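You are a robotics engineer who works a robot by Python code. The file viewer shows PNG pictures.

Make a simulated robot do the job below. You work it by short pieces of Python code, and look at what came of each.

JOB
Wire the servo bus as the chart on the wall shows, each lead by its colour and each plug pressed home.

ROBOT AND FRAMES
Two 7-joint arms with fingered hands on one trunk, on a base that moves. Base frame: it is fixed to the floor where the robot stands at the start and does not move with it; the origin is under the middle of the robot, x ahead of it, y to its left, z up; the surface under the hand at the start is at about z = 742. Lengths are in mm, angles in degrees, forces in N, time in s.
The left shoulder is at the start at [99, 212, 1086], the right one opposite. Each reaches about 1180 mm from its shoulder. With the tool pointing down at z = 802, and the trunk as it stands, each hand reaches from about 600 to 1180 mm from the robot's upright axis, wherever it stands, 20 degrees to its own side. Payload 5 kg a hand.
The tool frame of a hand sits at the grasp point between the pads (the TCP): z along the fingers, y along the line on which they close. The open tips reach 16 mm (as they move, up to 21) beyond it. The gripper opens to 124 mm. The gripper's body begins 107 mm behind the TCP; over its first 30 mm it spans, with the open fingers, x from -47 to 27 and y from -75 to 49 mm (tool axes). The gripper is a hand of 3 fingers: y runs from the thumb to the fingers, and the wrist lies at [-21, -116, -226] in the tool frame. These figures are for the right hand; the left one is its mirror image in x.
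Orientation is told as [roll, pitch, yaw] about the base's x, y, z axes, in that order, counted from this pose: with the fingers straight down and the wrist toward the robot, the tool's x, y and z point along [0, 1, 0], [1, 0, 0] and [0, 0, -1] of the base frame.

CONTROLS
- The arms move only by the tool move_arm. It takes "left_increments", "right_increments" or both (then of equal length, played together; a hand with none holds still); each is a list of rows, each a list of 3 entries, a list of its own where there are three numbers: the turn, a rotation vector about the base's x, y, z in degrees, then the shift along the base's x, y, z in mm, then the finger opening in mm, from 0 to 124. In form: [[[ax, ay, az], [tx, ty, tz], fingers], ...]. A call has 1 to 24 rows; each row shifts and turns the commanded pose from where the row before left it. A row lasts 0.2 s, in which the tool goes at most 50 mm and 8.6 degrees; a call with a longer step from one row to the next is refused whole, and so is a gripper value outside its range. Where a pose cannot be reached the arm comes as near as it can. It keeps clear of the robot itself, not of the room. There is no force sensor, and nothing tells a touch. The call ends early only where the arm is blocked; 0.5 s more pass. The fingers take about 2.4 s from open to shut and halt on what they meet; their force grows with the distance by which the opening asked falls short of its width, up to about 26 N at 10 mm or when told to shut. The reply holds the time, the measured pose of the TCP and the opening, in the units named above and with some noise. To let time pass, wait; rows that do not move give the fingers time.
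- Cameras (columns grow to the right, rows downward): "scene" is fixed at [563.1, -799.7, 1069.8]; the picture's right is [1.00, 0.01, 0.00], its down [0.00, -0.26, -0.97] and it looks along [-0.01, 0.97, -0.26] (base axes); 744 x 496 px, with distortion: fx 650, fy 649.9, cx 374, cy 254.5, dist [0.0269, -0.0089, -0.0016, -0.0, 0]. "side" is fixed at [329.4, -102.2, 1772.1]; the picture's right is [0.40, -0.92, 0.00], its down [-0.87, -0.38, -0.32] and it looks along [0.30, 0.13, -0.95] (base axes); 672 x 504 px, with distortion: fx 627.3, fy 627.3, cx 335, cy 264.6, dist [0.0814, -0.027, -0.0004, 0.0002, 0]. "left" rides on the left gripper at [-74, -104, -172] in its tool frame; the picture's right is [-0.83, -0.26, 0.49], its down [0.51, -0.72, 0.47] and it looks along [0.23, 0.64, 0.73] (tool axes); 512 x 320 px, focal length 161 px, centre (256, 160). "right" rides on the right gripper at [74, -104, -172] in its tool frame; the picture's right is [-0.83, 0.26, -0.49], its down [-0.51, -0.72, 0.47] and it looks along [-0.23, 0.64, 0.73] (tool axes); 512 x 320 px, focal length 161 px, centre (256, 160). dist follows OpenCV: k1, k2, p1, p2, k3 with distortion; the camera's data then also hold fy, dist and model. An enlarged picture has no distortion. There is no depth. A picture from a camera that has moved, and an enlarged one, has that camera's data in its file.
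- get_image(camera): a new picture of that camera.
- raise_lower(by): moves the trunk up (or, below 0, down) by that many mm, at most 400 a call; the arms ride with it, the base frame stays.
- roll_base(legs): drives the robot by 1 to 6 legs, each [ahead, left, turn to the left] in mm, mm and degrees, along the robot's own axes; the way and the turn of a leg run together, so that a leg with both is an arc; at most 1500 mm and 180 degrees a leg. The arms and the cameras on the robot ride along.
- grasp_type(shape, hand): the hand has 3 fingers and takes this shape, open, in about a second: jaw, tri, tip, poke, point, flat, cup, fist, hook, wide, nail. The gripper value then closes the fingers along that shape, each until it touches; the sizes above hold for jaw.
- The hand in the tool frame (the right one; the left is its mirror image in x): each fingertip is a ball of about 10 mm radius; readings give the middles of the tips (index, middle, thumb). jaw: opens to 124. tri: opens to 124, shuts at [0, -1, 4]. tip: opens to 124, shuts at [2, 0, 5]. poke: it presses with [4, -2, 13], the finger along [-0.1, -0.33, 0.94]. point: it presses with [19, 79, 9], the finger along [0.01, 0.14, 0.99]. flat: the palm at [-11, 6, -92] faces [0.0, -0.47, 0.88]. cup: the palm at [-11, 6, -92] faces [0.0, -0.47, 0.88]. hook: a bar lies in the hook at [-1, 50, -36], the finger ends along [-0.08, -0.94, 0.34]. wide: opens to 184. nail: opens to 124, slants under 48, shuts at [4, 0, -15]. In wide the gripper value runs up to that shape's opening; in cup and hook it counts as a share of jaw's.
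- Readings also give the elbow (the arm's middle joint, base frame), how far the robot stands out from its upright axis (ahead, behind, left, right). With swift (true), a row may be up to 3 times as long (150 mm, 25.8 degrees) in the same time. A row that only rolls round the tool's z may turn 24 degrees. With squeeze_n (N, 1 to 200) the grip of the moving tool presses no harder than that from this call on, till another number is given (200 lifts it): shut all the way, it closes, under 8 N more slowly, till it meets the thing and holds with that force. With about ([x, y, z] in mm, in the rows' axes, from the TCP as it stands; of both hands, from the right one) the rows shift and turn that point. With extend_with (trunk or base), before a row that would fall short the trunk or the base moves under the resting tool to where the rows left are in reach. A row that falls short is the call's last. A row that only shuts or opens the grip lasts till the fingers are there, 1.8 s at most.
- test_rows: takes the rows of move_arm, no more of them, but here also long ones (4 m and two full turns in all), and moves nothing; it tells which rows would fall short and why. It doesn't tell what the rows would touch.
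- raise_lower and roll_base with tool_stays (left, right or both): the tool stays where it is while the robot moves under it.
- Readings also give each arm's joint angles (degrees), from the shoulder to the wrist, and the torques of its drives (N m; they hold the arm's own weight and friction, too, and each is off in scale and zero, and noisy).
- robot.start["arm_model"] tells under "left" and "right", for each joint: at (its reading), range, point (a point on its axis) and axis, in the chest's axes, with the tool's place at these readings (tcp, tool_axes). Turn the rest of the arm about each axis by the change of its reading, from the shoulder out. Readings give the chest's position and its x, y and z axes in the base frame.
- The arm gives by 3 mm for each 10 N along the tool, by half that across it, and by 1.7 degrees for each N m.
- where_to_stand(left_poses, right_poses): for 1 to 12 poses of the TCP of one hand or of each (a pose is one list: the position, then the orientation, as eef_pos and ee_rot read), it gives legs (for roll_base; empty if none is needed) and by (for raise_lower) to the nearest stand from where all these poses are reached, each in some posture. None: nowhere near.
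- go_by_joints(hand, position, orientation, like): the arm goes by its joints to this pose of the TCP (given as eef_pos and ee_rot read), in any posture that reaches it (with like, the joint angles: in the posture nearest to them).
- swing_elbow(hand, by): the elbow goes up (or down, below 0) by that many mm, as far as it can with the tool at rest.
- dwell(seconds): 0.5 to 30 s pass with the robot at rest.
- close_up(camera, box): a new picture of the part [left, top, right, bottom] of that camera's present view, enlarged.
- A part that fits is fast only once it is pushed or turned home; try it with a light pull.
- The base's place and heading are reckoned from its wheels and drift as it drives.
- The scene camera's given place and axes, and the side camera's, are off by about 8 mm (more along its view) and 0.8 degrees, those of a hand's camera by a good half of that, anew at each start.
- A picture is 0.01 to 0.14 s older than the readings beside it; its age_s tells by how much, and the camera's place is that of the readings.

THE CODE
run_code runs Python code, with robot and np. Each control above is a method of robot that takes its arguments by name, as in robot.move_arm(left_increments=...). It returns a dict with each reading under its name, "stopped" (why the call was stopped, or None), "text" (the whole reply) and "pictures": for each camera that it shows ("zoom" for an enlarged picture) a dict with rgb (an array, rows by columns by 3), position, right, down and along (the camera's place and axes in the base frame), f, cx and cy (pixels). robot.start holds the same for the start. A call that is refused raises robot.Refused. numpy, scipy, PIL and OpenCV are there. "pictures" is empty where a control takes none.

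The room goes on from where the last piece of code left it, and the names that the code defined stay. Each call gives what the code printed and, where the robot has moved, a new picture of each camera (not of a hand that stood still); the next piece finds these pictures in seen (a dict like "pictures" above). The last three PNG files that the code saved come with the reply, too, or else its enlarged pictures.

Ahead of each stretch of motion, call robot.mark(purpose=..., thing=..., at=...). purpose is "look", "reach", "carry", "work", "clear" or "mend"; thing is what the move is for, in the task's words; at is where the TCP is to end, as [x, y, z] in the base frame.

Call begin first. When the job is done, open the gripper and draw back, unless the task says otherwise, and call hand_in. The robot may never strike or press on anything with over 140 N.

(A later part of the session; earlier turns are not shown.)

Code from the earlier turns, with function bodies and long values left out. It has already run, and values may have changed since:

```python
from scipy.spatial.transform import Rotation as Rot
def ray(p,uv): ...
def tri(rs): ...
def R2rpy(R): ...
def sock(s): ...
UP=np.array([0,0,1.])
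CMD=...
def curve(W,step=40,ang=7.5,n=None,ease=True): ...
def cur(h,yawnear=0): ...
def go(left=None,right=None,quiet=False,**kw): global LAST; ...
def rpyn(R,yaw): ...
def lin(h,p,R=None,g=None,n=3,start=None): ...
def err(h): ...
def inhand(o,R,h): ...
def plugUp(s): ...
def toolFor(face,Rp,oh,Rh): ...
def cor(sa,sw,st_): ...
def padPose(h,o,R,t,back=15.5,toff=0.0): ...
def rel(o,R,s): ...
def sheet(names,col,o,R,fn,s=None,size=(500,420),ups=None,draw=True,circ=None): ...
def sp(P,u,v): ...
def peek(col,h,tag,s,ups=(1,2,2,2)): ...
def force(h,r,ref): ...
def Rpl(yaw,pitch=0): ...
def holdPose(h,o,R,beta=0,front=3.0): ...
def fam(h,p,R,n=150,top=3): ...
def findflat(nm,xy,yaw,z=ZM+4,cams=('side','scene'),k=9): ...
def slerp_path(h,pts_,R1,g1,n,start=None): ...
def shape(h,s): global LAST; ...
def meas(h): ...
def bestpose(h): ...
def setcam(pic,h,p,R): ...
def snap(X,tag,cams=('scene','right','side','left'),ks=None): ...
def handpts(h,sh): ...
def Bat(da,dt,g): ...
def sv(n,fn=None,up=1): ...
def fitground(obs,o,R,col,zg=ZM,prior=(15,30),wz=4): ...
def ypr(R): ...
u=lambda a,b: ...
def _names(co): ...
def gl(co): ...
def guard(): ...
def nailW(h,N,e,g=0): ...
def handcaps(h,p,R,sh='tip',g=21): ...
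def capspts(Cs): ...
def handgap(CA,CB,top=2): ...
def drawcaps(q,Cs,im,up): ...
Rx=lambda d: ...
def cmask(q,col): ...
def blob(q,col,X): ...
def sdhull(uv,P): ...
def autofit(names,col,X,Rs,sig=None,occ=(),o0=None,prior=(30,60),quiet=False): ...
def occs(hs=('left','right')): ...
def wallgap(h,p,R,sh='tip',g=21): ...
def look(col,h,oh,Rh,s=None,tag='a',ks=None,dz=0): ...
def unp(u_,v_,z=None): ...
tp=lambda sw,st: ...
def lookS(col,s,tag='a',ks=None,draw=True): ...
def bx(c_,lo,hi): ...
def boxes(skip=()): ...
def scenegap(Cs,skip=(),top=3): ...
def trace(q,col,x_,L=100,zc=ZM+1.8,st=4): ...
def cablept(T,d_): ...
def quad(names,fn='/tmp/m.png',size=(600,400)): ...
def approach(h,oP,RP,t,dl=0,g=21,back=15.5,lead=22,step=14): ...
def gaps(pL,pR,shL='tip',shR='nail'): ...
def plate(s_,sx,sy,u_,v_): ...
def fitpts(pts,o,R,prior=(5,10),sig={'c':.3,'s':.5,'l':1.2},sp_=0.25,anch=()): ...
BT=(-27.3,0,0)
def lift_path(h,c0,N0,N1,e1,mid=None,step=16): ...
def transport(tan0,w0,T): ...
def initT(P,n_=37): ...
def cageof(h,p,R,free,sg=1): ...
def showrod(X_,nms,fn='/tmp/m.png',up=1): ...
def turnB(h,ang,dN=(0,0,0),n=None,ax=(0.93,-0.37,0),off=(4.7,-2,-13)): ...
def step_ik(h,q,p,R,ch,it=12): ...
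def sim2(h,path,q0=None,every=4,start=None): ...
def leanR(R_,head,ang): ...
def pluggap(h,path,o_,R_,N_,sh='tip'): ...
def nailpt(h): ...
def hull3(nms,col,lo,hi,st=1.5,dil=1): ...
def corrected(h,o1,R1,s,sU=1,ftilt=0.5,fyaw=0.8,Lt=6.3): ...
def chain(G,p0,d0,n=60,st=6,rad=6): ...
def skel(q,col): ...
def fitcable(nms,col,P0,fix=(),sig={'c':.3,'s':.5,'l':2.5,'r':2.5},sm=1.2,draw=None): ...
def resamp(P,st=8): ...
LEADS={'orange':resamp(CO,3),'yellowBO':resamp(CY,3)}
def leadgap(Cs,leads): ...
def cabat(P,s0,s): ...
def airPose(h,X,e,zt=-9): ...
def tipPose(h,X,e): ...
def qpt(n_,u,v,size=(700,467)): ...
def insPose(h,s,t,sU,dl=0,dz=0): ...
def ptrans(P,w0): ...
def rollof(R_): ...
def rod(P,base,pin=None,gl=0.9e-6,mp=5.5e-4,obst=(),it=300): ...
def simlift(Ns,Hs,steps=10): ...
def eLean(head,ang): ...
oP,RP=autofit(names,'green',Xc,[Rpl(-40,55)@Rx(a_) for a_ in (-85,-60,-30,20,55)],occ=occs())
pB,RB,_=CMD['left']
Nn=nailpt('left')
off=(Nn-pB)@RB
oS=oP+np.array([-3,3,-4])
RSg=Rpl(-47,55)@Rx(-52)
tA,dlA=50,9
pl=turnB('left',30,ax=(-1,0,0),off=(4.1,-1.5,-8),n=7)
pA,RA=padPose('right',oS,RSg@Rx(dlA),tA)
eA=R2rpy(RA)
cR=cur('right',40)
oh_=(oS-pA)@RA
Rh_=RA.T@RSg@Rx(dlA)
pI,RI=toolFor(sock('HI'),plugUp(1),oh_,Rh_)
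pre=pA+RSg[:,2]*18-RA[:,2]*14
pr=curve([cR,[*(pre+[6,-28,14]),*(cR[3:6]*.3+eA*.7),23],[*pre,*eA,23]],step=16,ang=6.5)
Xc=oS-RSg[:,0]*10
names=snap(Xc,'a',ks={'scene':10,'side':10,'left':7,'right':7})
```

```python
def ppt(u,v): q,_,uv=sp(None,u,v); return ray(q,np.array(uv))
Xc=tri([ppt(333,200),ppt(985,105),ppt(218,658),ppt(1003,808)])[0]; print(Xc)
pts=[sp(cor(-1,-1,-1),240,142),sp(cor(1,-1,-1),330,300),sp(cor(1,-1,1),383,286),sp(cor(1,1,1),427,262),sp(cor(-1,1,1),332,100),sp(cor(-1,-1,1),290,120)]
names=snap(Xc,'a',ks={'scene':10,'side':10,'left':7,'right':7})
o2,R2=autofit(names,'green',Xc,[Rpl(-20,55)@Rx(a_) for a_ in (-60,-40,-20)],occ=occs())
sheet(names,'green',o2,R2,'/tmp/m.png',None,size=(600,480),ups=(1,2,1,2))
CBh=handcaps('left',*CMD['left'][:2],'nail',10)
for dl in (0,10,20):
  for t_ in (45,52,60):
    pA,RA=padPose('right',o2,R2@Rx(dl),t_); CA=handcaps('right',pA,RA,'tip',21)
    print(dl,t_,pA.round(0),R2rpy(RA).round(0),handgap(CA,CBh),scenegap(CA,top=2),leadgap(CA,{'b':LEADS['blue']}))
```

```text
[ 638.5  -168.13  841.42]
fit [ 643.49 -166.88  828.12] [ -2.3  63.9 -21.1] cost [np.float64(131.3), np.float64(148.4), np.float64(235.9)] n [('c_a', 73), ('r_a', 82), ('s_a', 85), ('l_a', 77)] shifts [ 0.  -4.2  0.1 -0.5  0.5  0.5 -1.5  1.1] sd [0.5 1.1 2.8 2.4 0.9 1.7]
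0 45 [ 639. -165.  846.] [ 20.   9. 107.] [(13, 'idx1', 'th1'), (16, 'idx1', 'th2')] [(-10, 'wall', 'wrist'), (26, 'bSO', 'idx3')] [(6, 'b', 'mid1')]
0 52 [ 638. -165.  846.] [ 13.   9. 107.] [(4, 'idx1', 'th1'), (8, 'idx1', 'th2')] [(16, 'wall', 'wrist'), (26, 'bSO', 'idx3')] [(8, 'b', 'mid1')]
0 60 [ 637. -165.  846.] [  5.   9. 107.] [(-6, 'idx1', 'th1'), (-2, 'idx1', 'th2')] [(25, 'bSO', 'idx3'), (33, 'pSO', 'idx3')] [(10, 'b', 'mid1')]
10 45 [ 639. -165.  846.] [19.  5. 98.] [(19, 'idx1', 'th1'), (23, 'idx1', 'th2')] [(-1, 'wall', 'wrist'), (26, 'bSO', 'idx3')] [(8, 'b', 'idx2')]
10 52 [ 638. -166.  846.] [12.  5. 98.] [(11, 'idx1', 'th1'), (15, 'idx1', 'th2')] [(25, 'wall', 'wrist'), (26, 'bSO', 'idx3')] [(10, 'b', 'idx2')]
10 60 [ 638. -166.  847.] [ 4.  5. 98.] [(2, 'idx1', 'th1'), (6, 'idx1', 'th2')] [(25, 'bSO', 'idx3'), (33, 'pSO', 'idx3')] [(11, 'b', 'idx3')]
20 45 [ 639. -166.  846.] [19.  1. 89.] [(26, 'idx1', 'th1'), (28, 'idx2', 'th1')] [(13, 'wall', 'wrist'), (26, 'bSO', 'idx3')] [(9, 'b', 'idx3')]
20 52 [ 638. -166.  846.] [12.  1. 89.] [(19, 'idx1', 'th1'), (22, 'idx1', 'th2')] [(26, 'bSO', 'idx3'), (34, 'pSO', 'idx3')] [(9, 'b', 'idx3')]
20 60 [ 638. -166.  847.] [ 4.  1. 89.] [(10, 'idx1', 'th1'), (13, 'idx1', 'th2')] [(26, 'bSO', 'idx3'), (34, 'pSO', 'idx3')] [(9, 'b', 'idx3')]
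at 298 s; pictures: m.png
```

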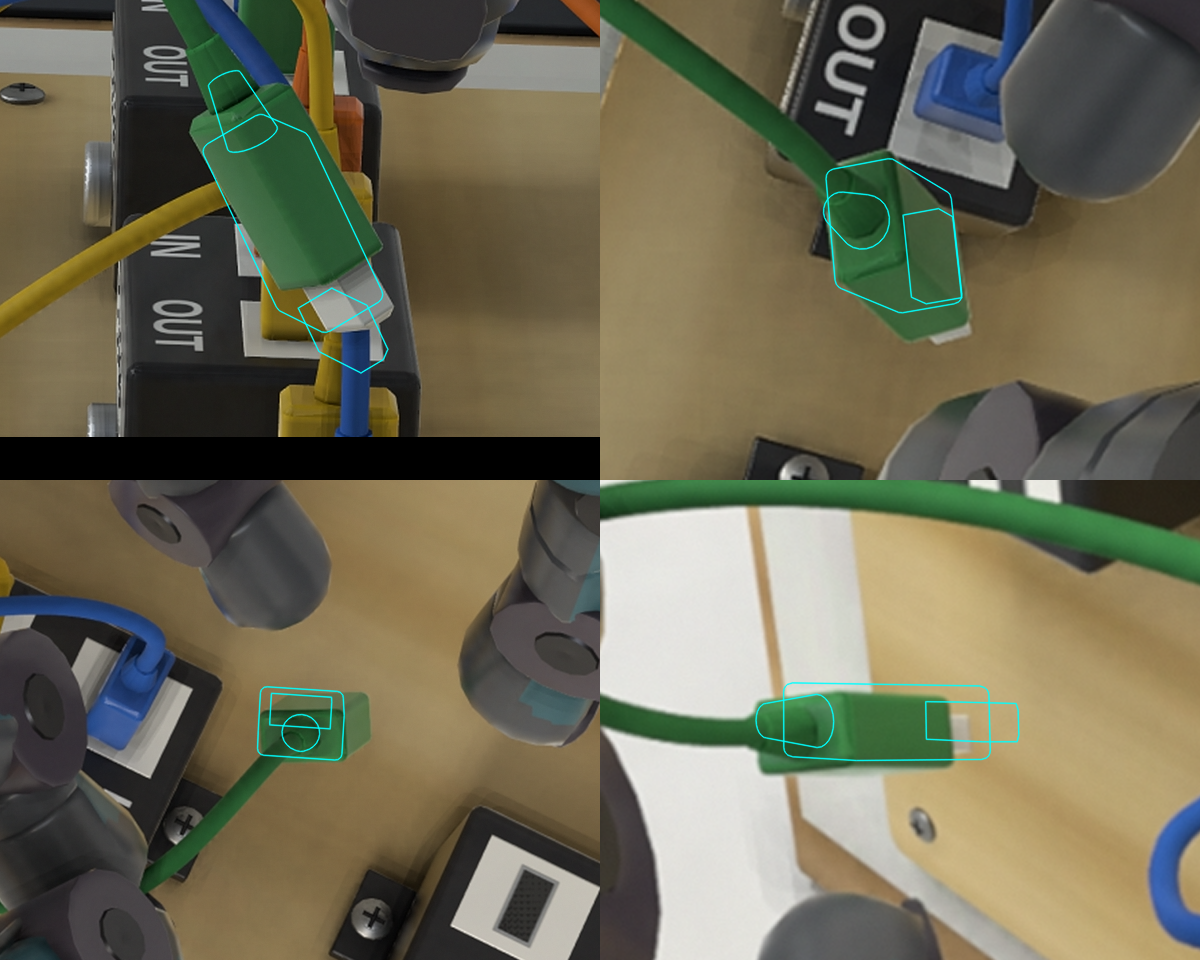

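```python
pts=[sp(cor(-1,-1,-1),193,129),sp(cor(1,-1,-1),282,286),sp(cor(1,-1,1),335,272),sp(cor(-1,1,1),283,88),sp(cor(1,1,1),379,247),sp(tp(-1,-1),328,328),sp(tp(1,1),390,304),sp(BT,203,42),
 sp(cor(-1,1,1),892,154),sp(cor(-1,-1,-1),849,280),sp(cor(-1,-1,1),903,264),sp(cor(1,-1,-1),905,338),sp(cor(1,-1,1),964,321),
 sp(cor(-1,1,1),261,713),sp(cor(-1,-1,1),344,712),sp(cor(-1,-1,-1),344,759),sp(cor(-1,1,-1),261,757),sp(cor(1,-1,1),367,697),sp(cor(1,-1,-1),368,741),
 sp(cor(-1,1,-1),850,693),sp(cor(-1,1,1),850,761),sp(cor(1,1,-1),947,698),sp(cor(1,1,1),950,763),sp(cor(-1,-1,1),761,769)]
o2,R2=fitpts(pts,Xc+Rpl(-20,58)[:,0]*10,Rpl(-20,58)@Rx(-40),prior=(20,40)); print(o2,ypr(R2))
sheet(names,'green',o2,R2,'/tmp/m.png',None,size=(600,480),ups=(1,2,1,2))
for dl in (0,10,20):
  for t_ in (45,52,60):
    pA,RA=padPose('right',o2,R2@Rx(dl),t_); CA=handcaps('right',pA,RA,'tip',21)
    print(dl,t_,pA.round(0),R2rpy(RA).round(0),handgap(CA,CBh),scenegap(CA,top=2),leadgap(CA,{'b':LEADS['blue']}))
```

```text
res mm [ 3.3 -1.   3.9  0.   4.3 -2.2 -3.8 -0.1 -4.2  0.4  3.3  0.7 -3.   1.2 -0.2 -0.1  0.3 -0.  -1.5 -0.3 -0.1 -0.2 -0.2  0.1  0.3  0.5  0.4 -0.6 -0.2  0.3 -0.4
  0.3  0.3 -0.1  0.1 -0.2 -0.2  0.2 -0.6  0.  -0.4  0.3  0.7 -0.1  0.6  0.1 -0.1 -0.6] shifts [-0.2 -0.1  1.5  0.1  0.4  0.   1.5  0.8] sd [0.4 0.5 0.4 0.7 0.6 0.9]
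[ 642.95 -170.31  833.07] [-21.7  57.4 -40.3]
0 45 [ 637. -165.  850.] [ 19.  20. 104.] [(15, 'idx1', 'th1'), (18, 'idx1', 'th2')] [(13, 'wall', 'wrist'), (26, 'bSO', 'idx3')] [(0, 'b', 'mid1')]
0 52 [ 636. -165.  850.] [ 12.  20. 104.] [(6, 'idx1', 'th1'), (9, 'idx1', 'th2')] [(26, 'bSO', 'idx3'), (34, 'pSO', 'idx3')] [(1, 'b', 'mid1')]
0 60 [ 636. -165.  850.] [  4.  20. 104.] [(-4, 'idx1', 'th1'), (-1, 'idx1', 'th2')] [(26, 'bSO', 'idx3'), (33, 'pSO', 'idx3')] [(3, 'b', 'mid1')]
10 45 [ 637. -165.  850.] [16. 16. 94.] [(19, 'idx1', 'th1'), (22, 'idx1', 'th2')] [(23, 'wall', 'wrist'), (26, 'bSO', 'idx3')] [(6, 'b', 'idx2')]
10 52 [ 637. -165.  850.] [ 9. 16. 94.] [(10, 'idx1', 'th1'), (14, 'idx1', 'th2')] [(26, 'bSO', 'idx3'), (34, 'pSO', 'idx3')] [(8, 'b', 'idx2')]
10 60 [ 636. -165.  850.] [ 1. 16. 94.] [(0, 'idx1', 'th1'), (4, 'idx1', 'th2')] [(26, 'bSO', 'idx3'), (34, 'pSO', 'idx3')] [(9, 'b', 'idx2')]
20 45 [ 637. -166.  850.] [14. 11. 86.] [(23, 'idx1', 'th1'), (27, 'idx1', 'th2')] [(27, 'bSO', 'idx3'), (35, 'pSO', 'idx3')] [(8, 'b', 'idx2')]
20 52 [ 637. -166.  850.] [ 7. 11. 86.] [(15, 'idx1', 'th1'), (19, 'idx1', 'th2')] [(27, 'bSO', 'idx3'), (35, 'pSO', 'idx3')] [(9, 'b', 'idx2')]
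20 60 [ 636. -166.  851.] [-1. 11. 86.] [(6, 'idx1', 'th1'), (9, 'idx1', 'th2')] [(27, 'bSO', 'idx3'), (35, 'pSO', 'idx3')] [(9, 'b', 'idx2')]
at 298 s; pictures: m.png
```

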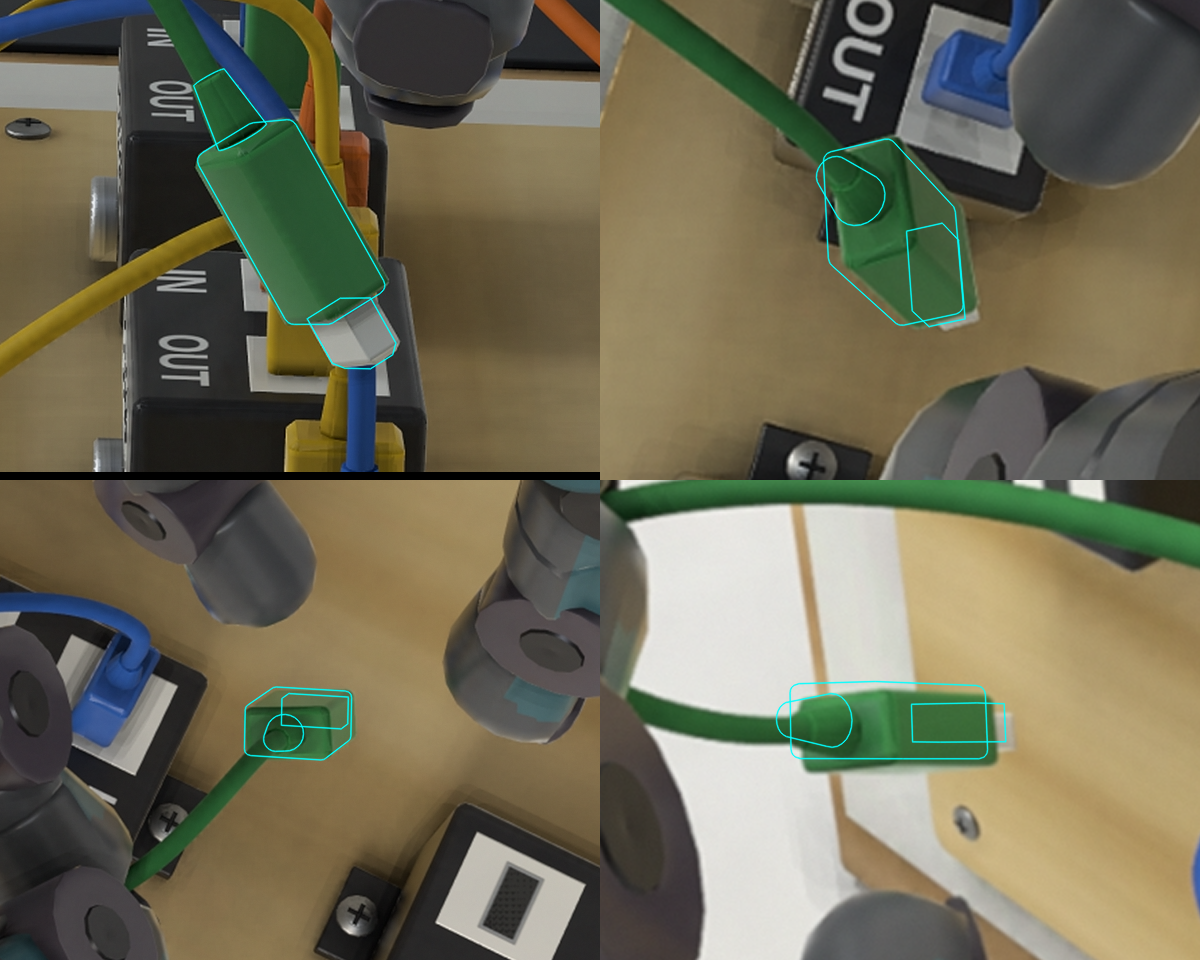

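```python
tA,dlA=48,14
pA,RA=padPose('right',o2+[-0.4,0.2,-0.6],R2@Rx(dlA),tA); eA=R2rpy(RA); cR=cur('right',80); pre=pA+R2[:,2]*12-RA[:,2]*6
pr=curve([cR,[*pre,*(eA*.85+cR[3:6]*.15),23],[*pA,*eA,23]],step=9,ang=5); print(pA,eA)
g1=gaps([CMD['left']],pr,'nail','tip'); g2=pluggap('right',pr,o2,R2,nailpt('left')); g3=[wallgap('right',*p_[:2]) for p_ in pr]; print(g1,g2,g3); sim2('right',pr)
assert min(g1)>12 and min(g_[0] for g_ in g2)>=1 and min(g3)>14
robot.mark(purpose='reach',thing='second green plug',at=pA.tolist())
r=go(right=pr,squeeze_n=15)
Xc=o2-R2[:,0]*10
names=snap(Xc,'a',ks={'scene':10,'side':10,'left':7,'right':7})
sheet(names,'green',o2,R2,'/tmp/m.png',None,size=(600,480),ups=(1,2,1,2))
```

```text
[ 636.53 -165.48  849.62] [12.19 13.78 90.86]
[40, 36, 31, 25, 19, 17] [(12, 15, 'idx3'), (12, 16, 'idx3'), (8, 14, 'th2'), (3, 10, 'th2'), (3, 10, 'th2'), (3, 11, 'th2')] [np.float64(29.0), np.float64(30.0), np.float64(31.0), np.float64(34.0), np.float64(39.0), np.float64(41.0)]
0 [ 653. -168.  870.] [ 123.   44. -112.   98.  110.  -63.  -30.] elb [ 440. -521. 1254.] (253, 43) 0.0
4 [ 639. -164.  851.] [ 119.   46. -109.   99.  113.  -61.  -43.] elb [ 427. -536. 1229.] (229, 53) 0.0
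5 [ 637. -165.  850.] [ 119.   47. -109.  100.  113.  -61.  -43.] elb [ 426. -538. 1228.] (227, 55) 0.0
right worst (table, wall) [227  43] miss 0.0 joint step 5
right t 299.1 [ 636.6 -165.4  848.4] [12.4, 13.5, 90.6] err [ 0.07  0.08 -1.22] [ 0.28  0.21 -0.31] w 23.5 [[1.3, 21.3, 4.8], [-12.0, -5.6, -57.5], [-0.1, -22.5, 3.5]]
   q [118.8, 46.9, -109.5, 99.5, 113.5, -60.7, -43.2] elbow [423.4, -536.7, 1226.3] tq [36.01, -0.44, 16.76, 1.3, 0.8, -0.15, -0.02]
at 299 s; pictures: scene, right, side, m.png
```

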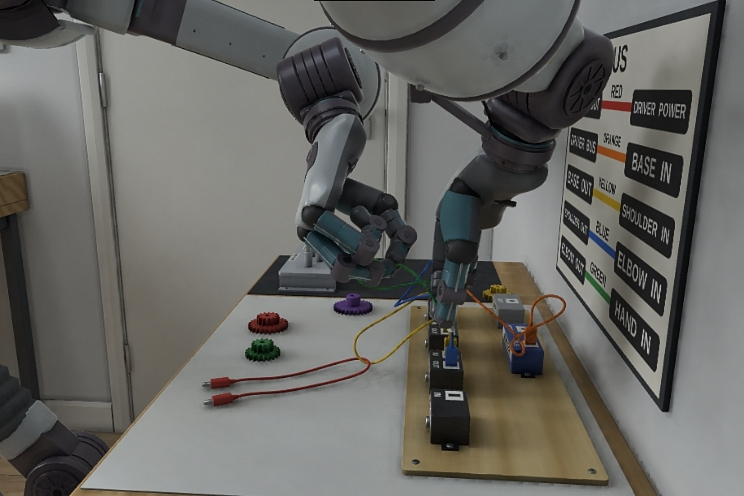

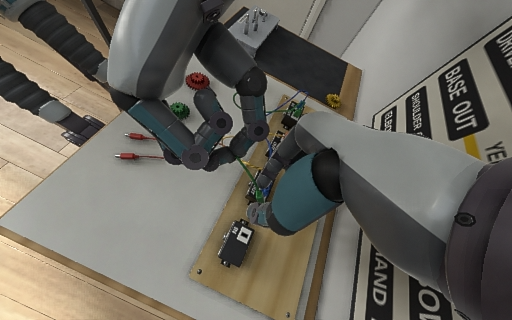

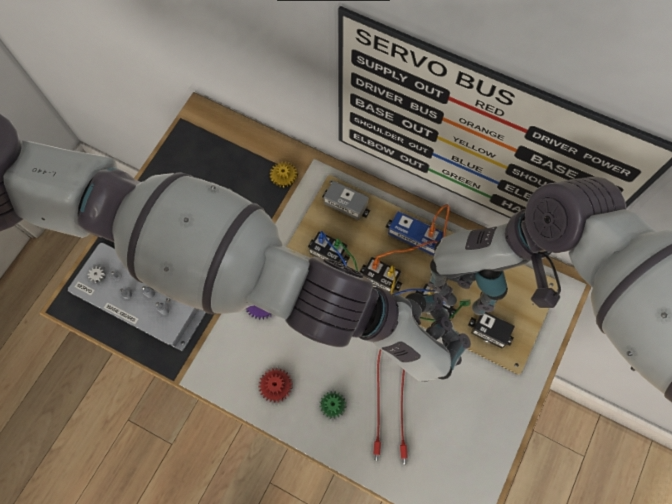

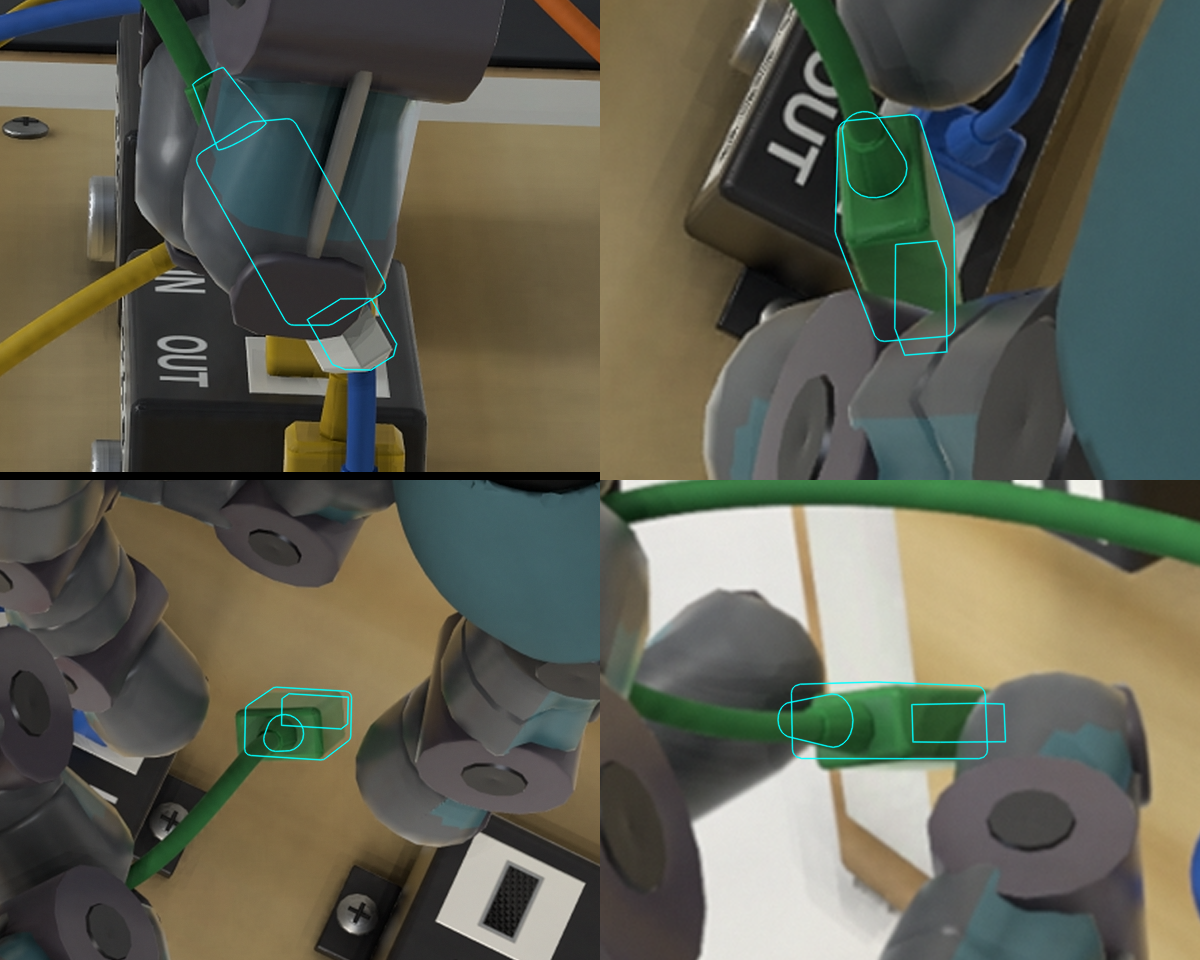

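```python
pA=pA+np.array([-0.2,0.6,0.2])
robot.mark(purpose='reach',thing='second green plug',at=pA.tolist())
r=go(right=[(pA,RA,20),(pA,RA,0)],squeeze_n=15)
names=snap(Xc,'a',ks={'scene':10,'side':10,'left':7,'right':7})
sheet(names,'green',o2,R2,'/tmp/m.png',None,size=(600,480),ups=(1,2,1,2),draw=False)
```

```text
right t 300.8 [ 635.7 -163.   849.6] [12.4, 13.5, 90.6] err [-0.63  1.88 -0.22] [ 0.28  0.21 -0.31] w 10.3 [[3.1, 11.6, 4.7], [-12.2, -3.5, -64.3], [0.0, -15.0, 2.3]]
   q [118.8, 46.8, -109.5, 99.6, 113.5, -60.7, -43.0] elbow [422.7, -539.4, 1229.3] tq [36.17, 0.23, 16.65, 1.79, 0.76, -0.03, 0.1]
at 301 s; pictures: scene, right, side, m.png
```

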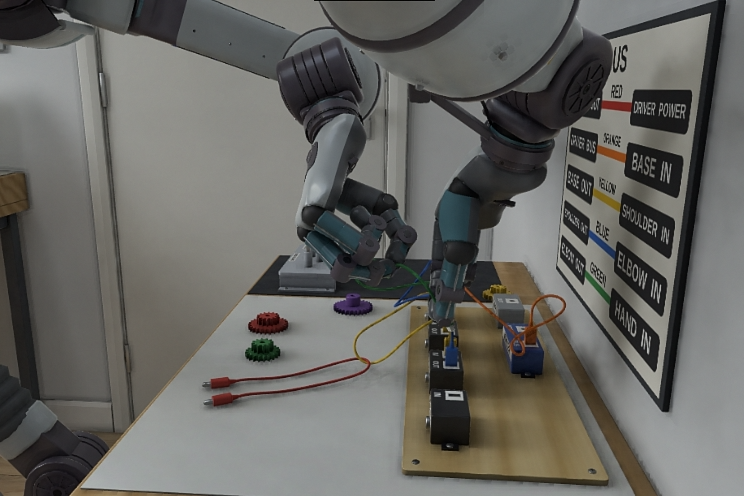

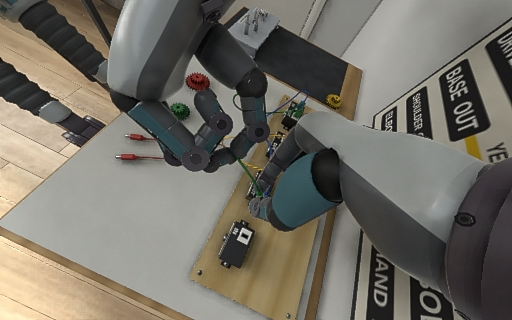

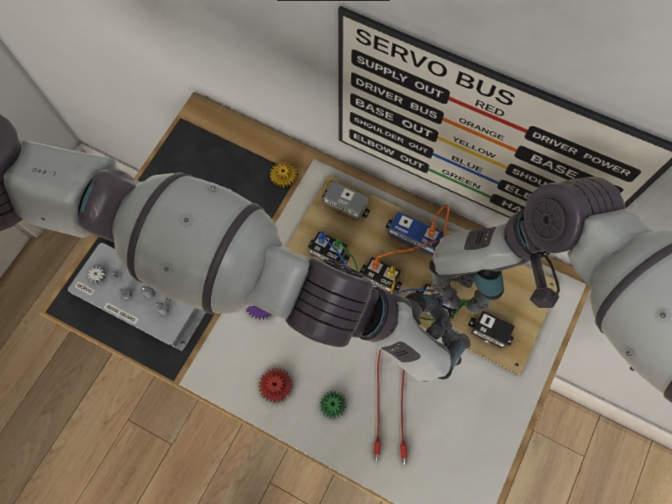

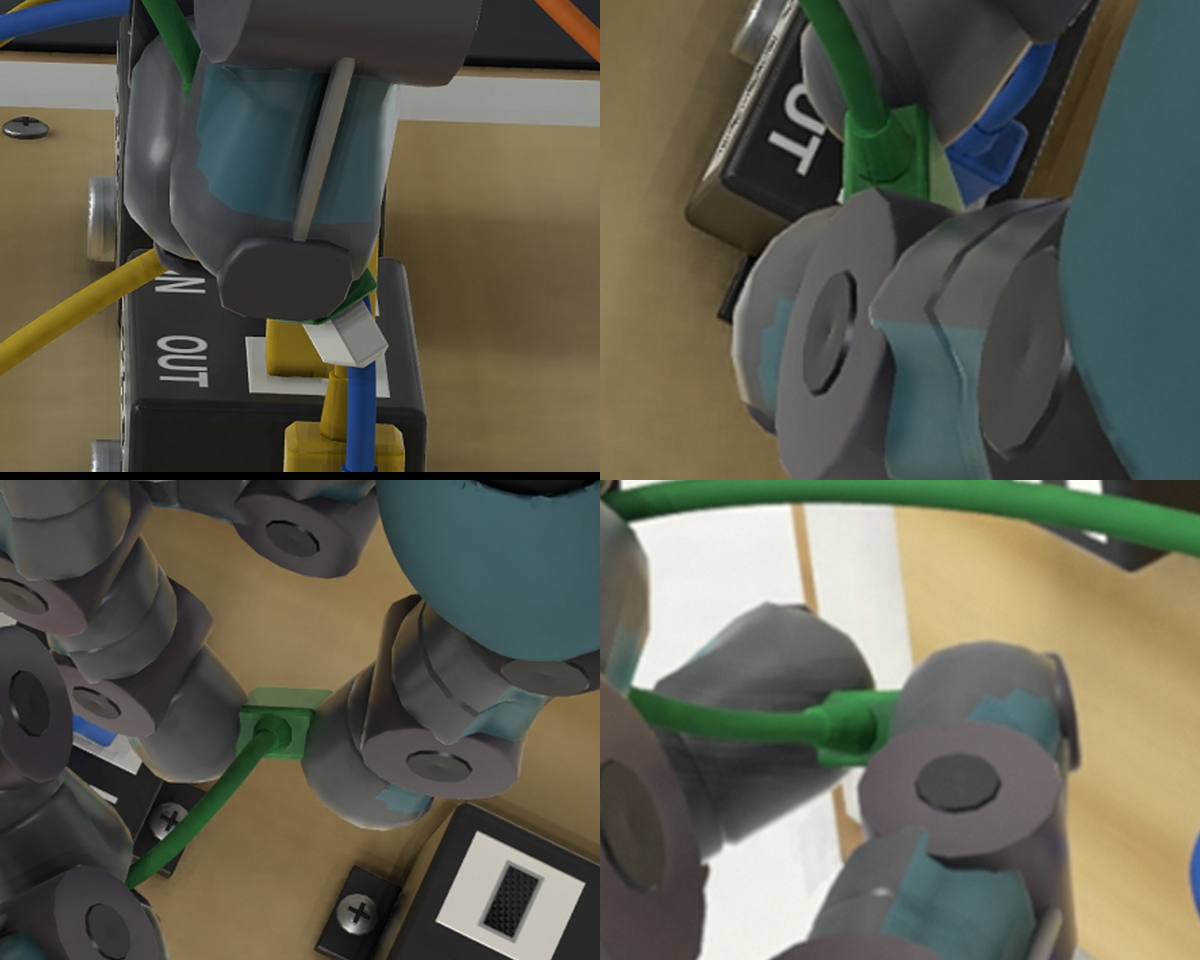

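```python
pts=[sp(cor(1,-1,1),373,286),sp(tp(-1,1),385,343),sp(tp(1,-1),324,360),
 sp(cor(-1,1,-1),846,111),sp(cor(-1,1,1),916,105),sp(BT,868,132),
 sp(cor(-1,1,1),240,707),sp(cor(1,1,1),250,689),sp(cor(1,-1,1),332,691),sp(BT,275,737),sp(cor(-1,-1,1),821,764)]
o3,R3=fitpts(pts,o2,R2,prior=(4,8)); oh,Rh=inhand(o3,R3,'right')
S=sock('HI'); pH,RH=toolFor(S+UP*19,plugUp(1),oh,Rh); eH=R2rpy(RH); print(pH,eH)
cR=cur('right',80); cL=cur('left',-125); pB,RB,_=CMD['left']
pr=[tuple(CMD['right'])]*3+curve([cR,[645,-195,850,*(cR[3:6]*.7+eH*.3),0],[*(pH+UP*14),*(cR[3:6]*.12+eH*.88),0],[*pH,*eH,0]],step=20,ang=7)
back=-RB[:,2]
WL=[np.r_[pB,cL[3:6],15],np.r_[pB+back*28,cL[3:6],15],np.r_[545,-120,915,28,8,-100,18],np.r_[530,-85,900,5,0,-72,20]]
pl=[(pB,RB,15)]+curve(WL,step=14,ang=5)
print(len(pl),len(pr)); sim2('left',pl); sim2('right',pr); print(gaps(pl,pr,'nail','tip'))
pI,RI=toolFor(S,plugUp(1),oh,Rh); print(scenegap(handcaps('right',pI,RI,'tip',11)))
pl_,Rl_,_=pl[-1]; cam=pl_+Rl_@np.array([-74,-104,-172]); print(cam,cam-S,(S-cam)@Rl_)
```

```text
res mm [ 0.3 -0.1  0.   0.6 -0.3 -0.1 -0.3  0.2  0.3 -0.  -0.  -0.2 -0.  -0.1  0.3 -0.1 -0.3  0.  -0.   0.2 -0.1 -0. ] shifts [-0.  -0.1  0.3  0.5  0.1  0.2  2.5  0.7] sd [0.3 0.5 0.4 0.9 0.6 1. ]
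in hand: face [-9.16  1.59 15.6 ] axis [-0.64  0.1   0.76] w [0.26 0.96 0.09] t_eff 50.0
[ 643.76 -218.01  814.62] [ 39.99   6.   -18.63]
20 22
0 [ 595. -153.  885.] [ 99.  32. -92. 123.  46. -45. -48.] elb [ 475.  434. 1092.] (193, 262) 0.0
4 [ 562. -137.  909.] [ 99.  33. -89. 128.  46. -52. -40.] elb [ 472.  440. 1095.] (212, 283) 0.0
8 [ 551. -127.  914.] [ 98.  30. -85. 128.  50. -62. -23.] elb [ 480.  422. 1088.] (221, 278) 0.0
12 [ 542. -115.  915.] [ 96.  30. -81. 127.  54. -68.  -8.] elb [ 476.  421. 1077.] (210, 273) 0.0
16 [533. -97. 908.] [ 92.  32. -77. 127.  56. -69.   6.] elb [ 458.  438. 1057.] (190, 274) 0.0
19 [530. -85. 900.] [ 89.  35. -74. 127.  56. -68.  14.] elb [ 439.  457. 1042.] (175, 278) 0.0
left worst (table, wall) [175 262] miss 0.0 joint step 5
0 [ 636. -165.  850.] [ 119.   47. -110.  100.  113.  -61.  -43.] elb [ 425. -537. 1229.] (227, 55) 0.0
4 [ 640. -175.  850.] [ 119.   49. -110.   99.  114.  -58.  -36.] elb [ 413. -550. 1228.] (223, 52) 0.0
8 [ 645. -195.  850.] [ 119.   55. -111.  100.  115.  -50.  -17.] elb [ 376. -584. 1226.] (215, 66) 0.0
12 [ 645. -208.  846.] [ 120.   62. -115.  106.  110.  -36.    7.] elb [ 330. -617. 1228.] (208, 110) 0.0
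16 [ 644. -216.  836.] [ 123.   67. -123.  113.   82.  -22.   52.] elb [ 290. -639. 1232.] (191, 175) 0.0
20 [ 644. -218.  818.] [ 101.   72. -104.  121.   27.  -30.  115.] elb [ 246. -655. 1171.] (167, 246) 0.0
21 [ 644. -218.  815.] [  98.   72. -102.  122.   23.  -32.  121.] elb [ 244. -654. 1164.] (164, 254) 0.0
right worst (table, wall) [164  52] miss 0.0 joint step 18
[15, 22, 33, 51, 71, 89, 100, 100, 98, 97, 95, 95, 95, 96, 97, 98, 100, 101, 102, 99, 91, 87]
[(4, 'H', 'idx3'), (17, 'Hk', 'th2'), (35, 'board', 'idx3')]
[ 413.49  -13.5  1064.9 ] [-230.96  201.57  287.19] [131.74 263.08 299.81]
at 301 s; pictures: none, as the robot has not moved
```

```python
pl=[(pB,RB,15)]+curve([np.r_[pB,cL[3:6],15],np.r_[pB+back*28,cL[3:6],16],np.r_[pB+back*48+[0,8,6],cL[3:6],18]],step=14)
g1=gaps(pl,pr,'nail','tip'); print(g1); assert min(g1)>=14
robot.mark(purpose='carry',thing='second green plug to HAND IN',at=pH.tolist())
r=go(left=pl,right=pr,squeeze_n=26)
names=snap(S+UP*14,'a',cams=('scene','left','side','right'),ks={'scene':10,'left':8,'side':10,'right':7})
sheet(names,'green',S+UP*6,plugUp(1),'/tmp/m.png','HI',size=(700,600),ups=(1,3,2,2),draw=False)
```

```text
[15, 21, 30, 44, 64, 84, 99, 107, 108, 108, 108, 108, 107, 106, 105, 103, 101, 98, 95, 92, 85, 79]
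left t 306.2 [ 559.1 -130.9  920.2] [50.8, 17.2, -125.3] err [-0.4   0.22 -0.09] [ 0.16  0.2  -0.31] w 17.2 [[-4.7, 18.3, -13.7], [12.5, -3.7, -57.0], [-2.9, -19.8, -17.1]]
   q [101.0, 35.1, -90.6, 130.1, 47.5, -48.1, -45.5] elbow [467.8, 457.7, 1110.5] tq [32.02, -1.43, 18.15, 1.63, -0.47, 0.56, -0.55]
right t 306.2 [ 645.8 -217.6  814.2] [39.9, 6.1, -18.6] err [ 2.04  0.41 -0.42] [-0.05  0.12  0.04] w 7.6 [[4.8, 11.9, 4.3], [-12.3, -2.1, -70.1], [3.0, -14.4, 3.2]]
   q [97.1, 71.7, -100.7, 122.3, 23.2, -33.0, 120.1] elbow [243.0, -656.3, 1157.6] tq [23.02, 8.56, 14.15, 6.95, -0.83, 0.45, 0.09]
at 306 s; pictures: scene, right, left, side, m.png
```

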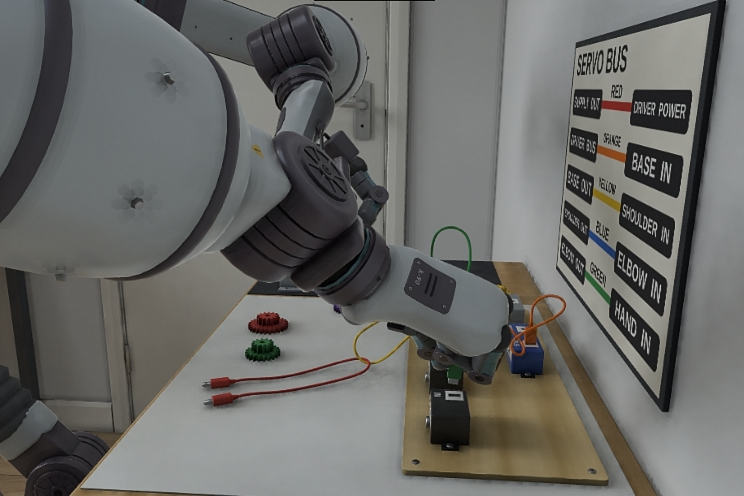

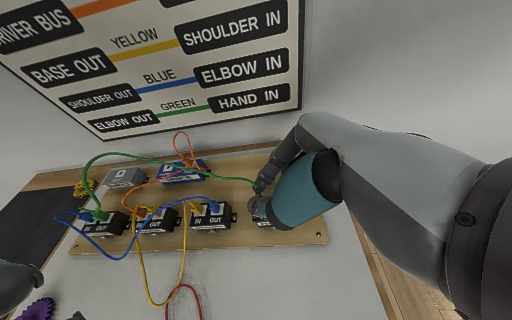

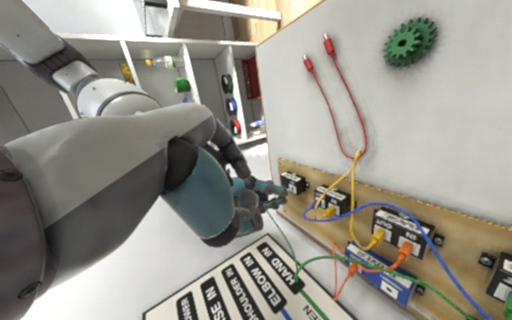

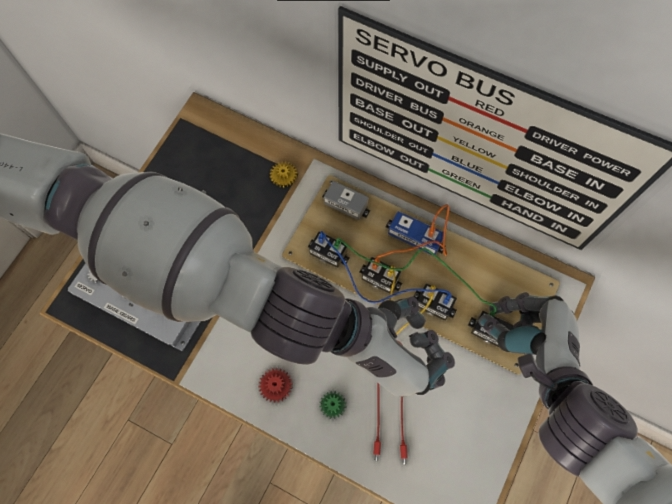

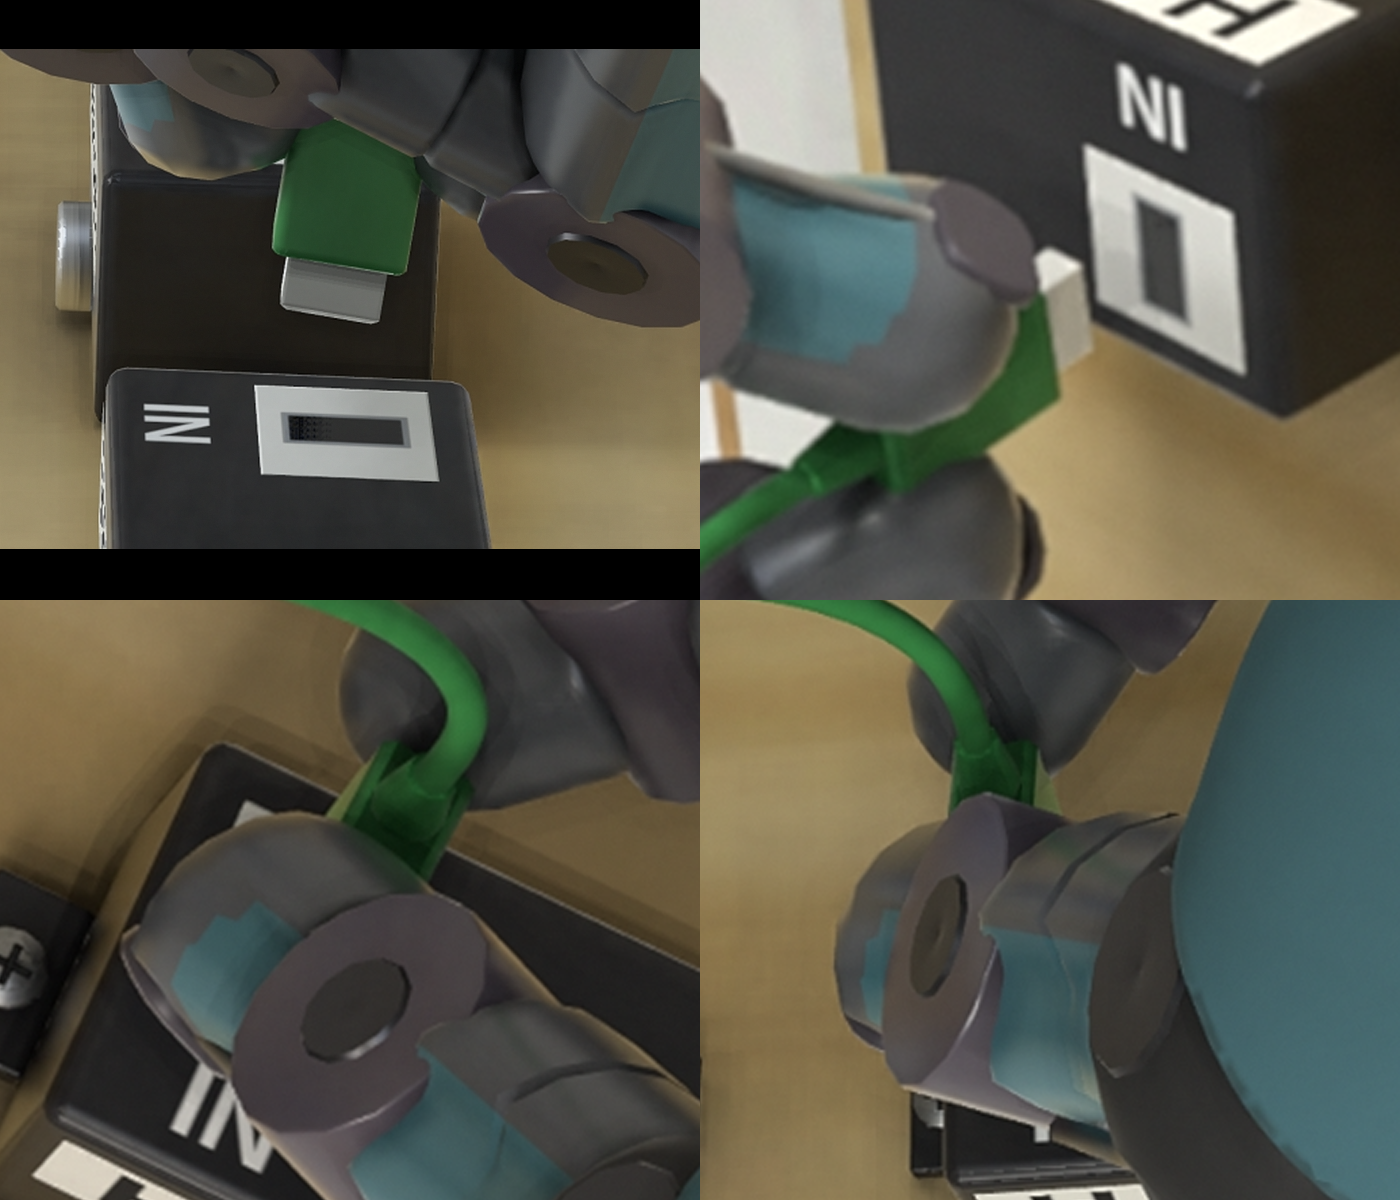

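```python
pts=[sp(cor(1,-1,1),276,249),sp(cor(1,1,1),403,270),sp(tp(-1,1),285,303),sp(tp(1,1),377,318),
 sp(cor(1,1,-1),1058,396),sp(tp(1,-1),1088,351),sp(tp(-1,-1),1079,269),sp(tp(-1,1),1052,251),sp(BT,803,478),
 sp(cor(-1,1,-1),387,744),sp(cor(-1,1,1),472,787),sp(BT,433,778)]
an=[plate('HI',-1,1,254,385),plate('HI',1,1,429,392),plate('HI',1,-1,439,481),plate('HI',-1,-1,261,473),
 plate('HI',-1,-1,1084,143),plate('HI',-1,1,1233,212),plate('HI',1,1,1246,376),plate('HI',1,-1,1097,300),plate('HI',1,1,245,802)]
o1,R1=fitpts(pts,S+UP*19,plugUp(1),anch=an); rel(o1,R1,'HI'); oh1,Rh1=inhand(o1,R1,'right')
pf,Rt=corrected('right',o1,R1,'HI',1,ftilt=0.9,fyaw=0.9); print(pf,R2rpy(Rt),scenegap(handcaps('right',pf,Rt,'tip',9)))
```

```text
res mm [ 0.2 -0.1 -0.2 -0.4  0.   0.3 -0.1  0.1 -0.2  0.4  0.4 -0.6  0.2 -0.2 -0.1  0.  -0.2 -0.1  0.2 -1.   0.2 -0.9 -0.7  0.5  0.2  0.1 -0.2  0.1 -0.1 -0.1  0.1
 -0.   0.3  0.4 -0.3  0.2 -0.3 -0.4  0.4  0.  -0.   0.4] shifts [ 0.1 -0.   0.2  1.4 -0.2  0.4] sd [0.2 0.2 0.2 0.9 0.6 1.9]
tip-socket [-1.94  1.28 12.79] axis [-0.09 -0.02 -1.  ] tilt deg [-5.12 -1.07] yaw -2.7
in hand: face [-8.47 -0.09 16.33] axis [-0.67  0.02  0.74] w [0.17 0.98 0.12] t_eff 47.7
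[ 643.84 -219.73  795.49] [ 42.1    1.79 -16.08] [(5, 'H', 'th2'), (15, 'Hk', 'th2'), (36, 'board', 'th2')]
at 306 s; pictures: none, as the robot has not moved
```

```python
p=pf+UP*8.3
robot.mark(purpose='carry',thing='second green plug to HAND IN',at=p.tolist())
r=go(right=lin('right',p,Rt,n=3),squeeze_n=26); ref=r['right_joint torques']
names=snap(S+UP*6,'a',cams=('scene','left'),ks={'scene':14,'left':10})
sheet(names,'green',S-UP*3,plugUp(1),'/tmp/m.png','HI',size=(700,600),ups=(2,3),draw=False)
```

```text
right t 307.6 [ 643.7 -218.8  801.9] [42.1, 1.5, -16.2] err [-0.14  0.93 -1.89] [-0.08 -0.28 -0.12] w 7.6 [[4.8, 11.9, 4.3], [-12.3, -2.1, -70.1], [3.0, -14.4, 3.2]]
   q [91.2, 72.3, -97.5, 121.2, 11.2, -28.3, 125.5] elbow [231.4, -656.6, 1144.5] tq [22.94, 11.36, 14.95, 7.23, -0.69, 0.26, 0.05]
at 308 s; pictures: scene, right, side, m.png
```

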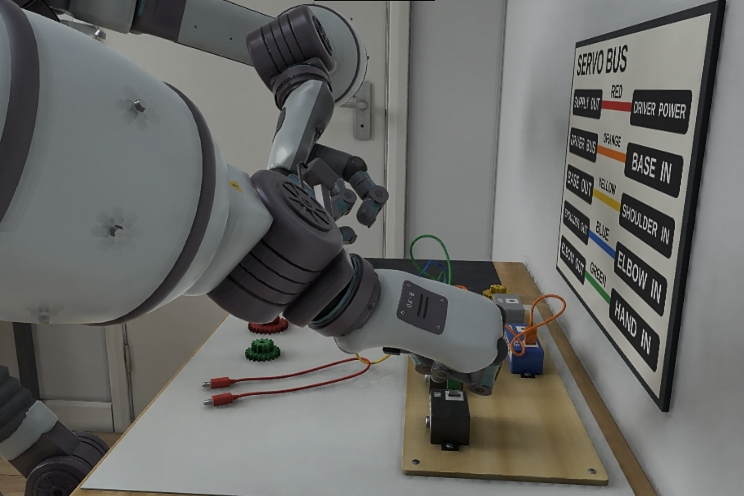

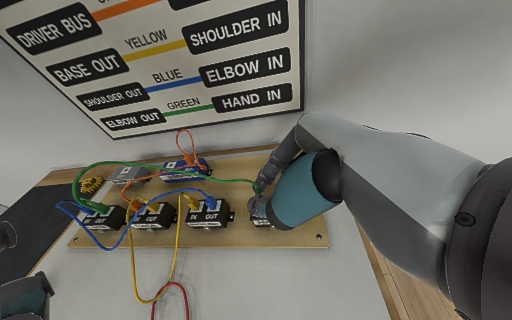

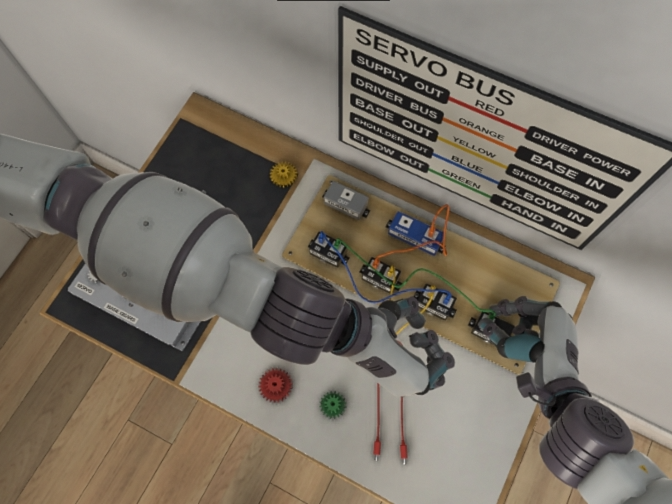

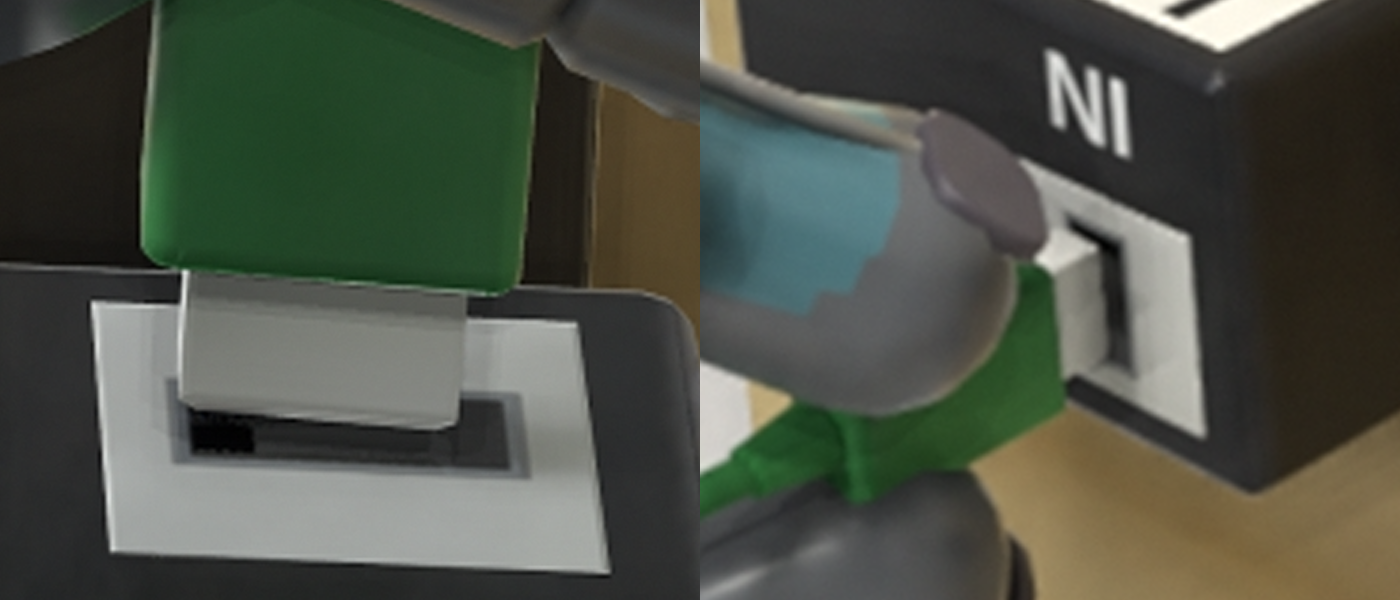

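```python
guard()
import inspect
print(BT)
```

```text
RESTORED RS
(-27.3, 0, 0)
at 308 s; pictures: none, as the robot has not moved
```

```python
guard()
o0=S+UP*(6.3+1.3); R_=plugUp(1)
pts=[sp(cor(1,-1,1),148,258),sp(cor(1,1,1),513,290),sp(tp(-1,1),190,400),sp(tp(1,1),450,425),
     sp(cor(1,1,-1),1063,407),sp(tp(-1,-1),1096,250),sp(tp(1,-1),1105,358),sp(BT,738,472)]
anch=[plate('HI',-1,1,91,301),plate('HI',1,1,578,323),plate('HI',1,-1,609,573),plate('HI',-1,-1,111,551),plate('HI',-1,1,1190,233),plate('HI',1,1,1206,437)]
o1,R1=fitpts(pts,o0,R_,anch=anch); rel(o1,R1,'HI'); print(o1)
nm=snap(S+UP*8,'g5',ks={'scene':20,'left':12,'right':9,'side':14})
sheet(nm,'green',o1,R1,'a.png',s='HI',size=(700,600),draw=True)
print(CMD['right'])
```

```text
res mm [ 0.4 -0.1 -0.2 -0.3  0.1  0.2 -0.1  0.1 -0.4  0.3  0.2 -0.1  0.2 -0.7 -0.1  0.   0.1  0.1 -0.2  0.1 -0.1 -0.1  0.  -0.1 -0.   0.3 -0.  -0.2] shifts [0.  0.1 0.5 1.3] sd [0.2 0.3 0.2 1.  0.7 2.1]
tip-socket [-0.99 -0.35  1.82] axis [-0.03  0.03 -1.  ] tilt deg [-1.44  1.88] yaw -1.7
[ 643.58 -215.57  785.82]
[array([ 643.84, -219.73,  803.79]), array([[ 0.23,  0.96,  0.16],
       [ 0.71, -0.28,  0.65],
       [ 0.67, -0.03, -0.74]]), np.float64(0.0)]
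at 308 s; pictures: a.png
```

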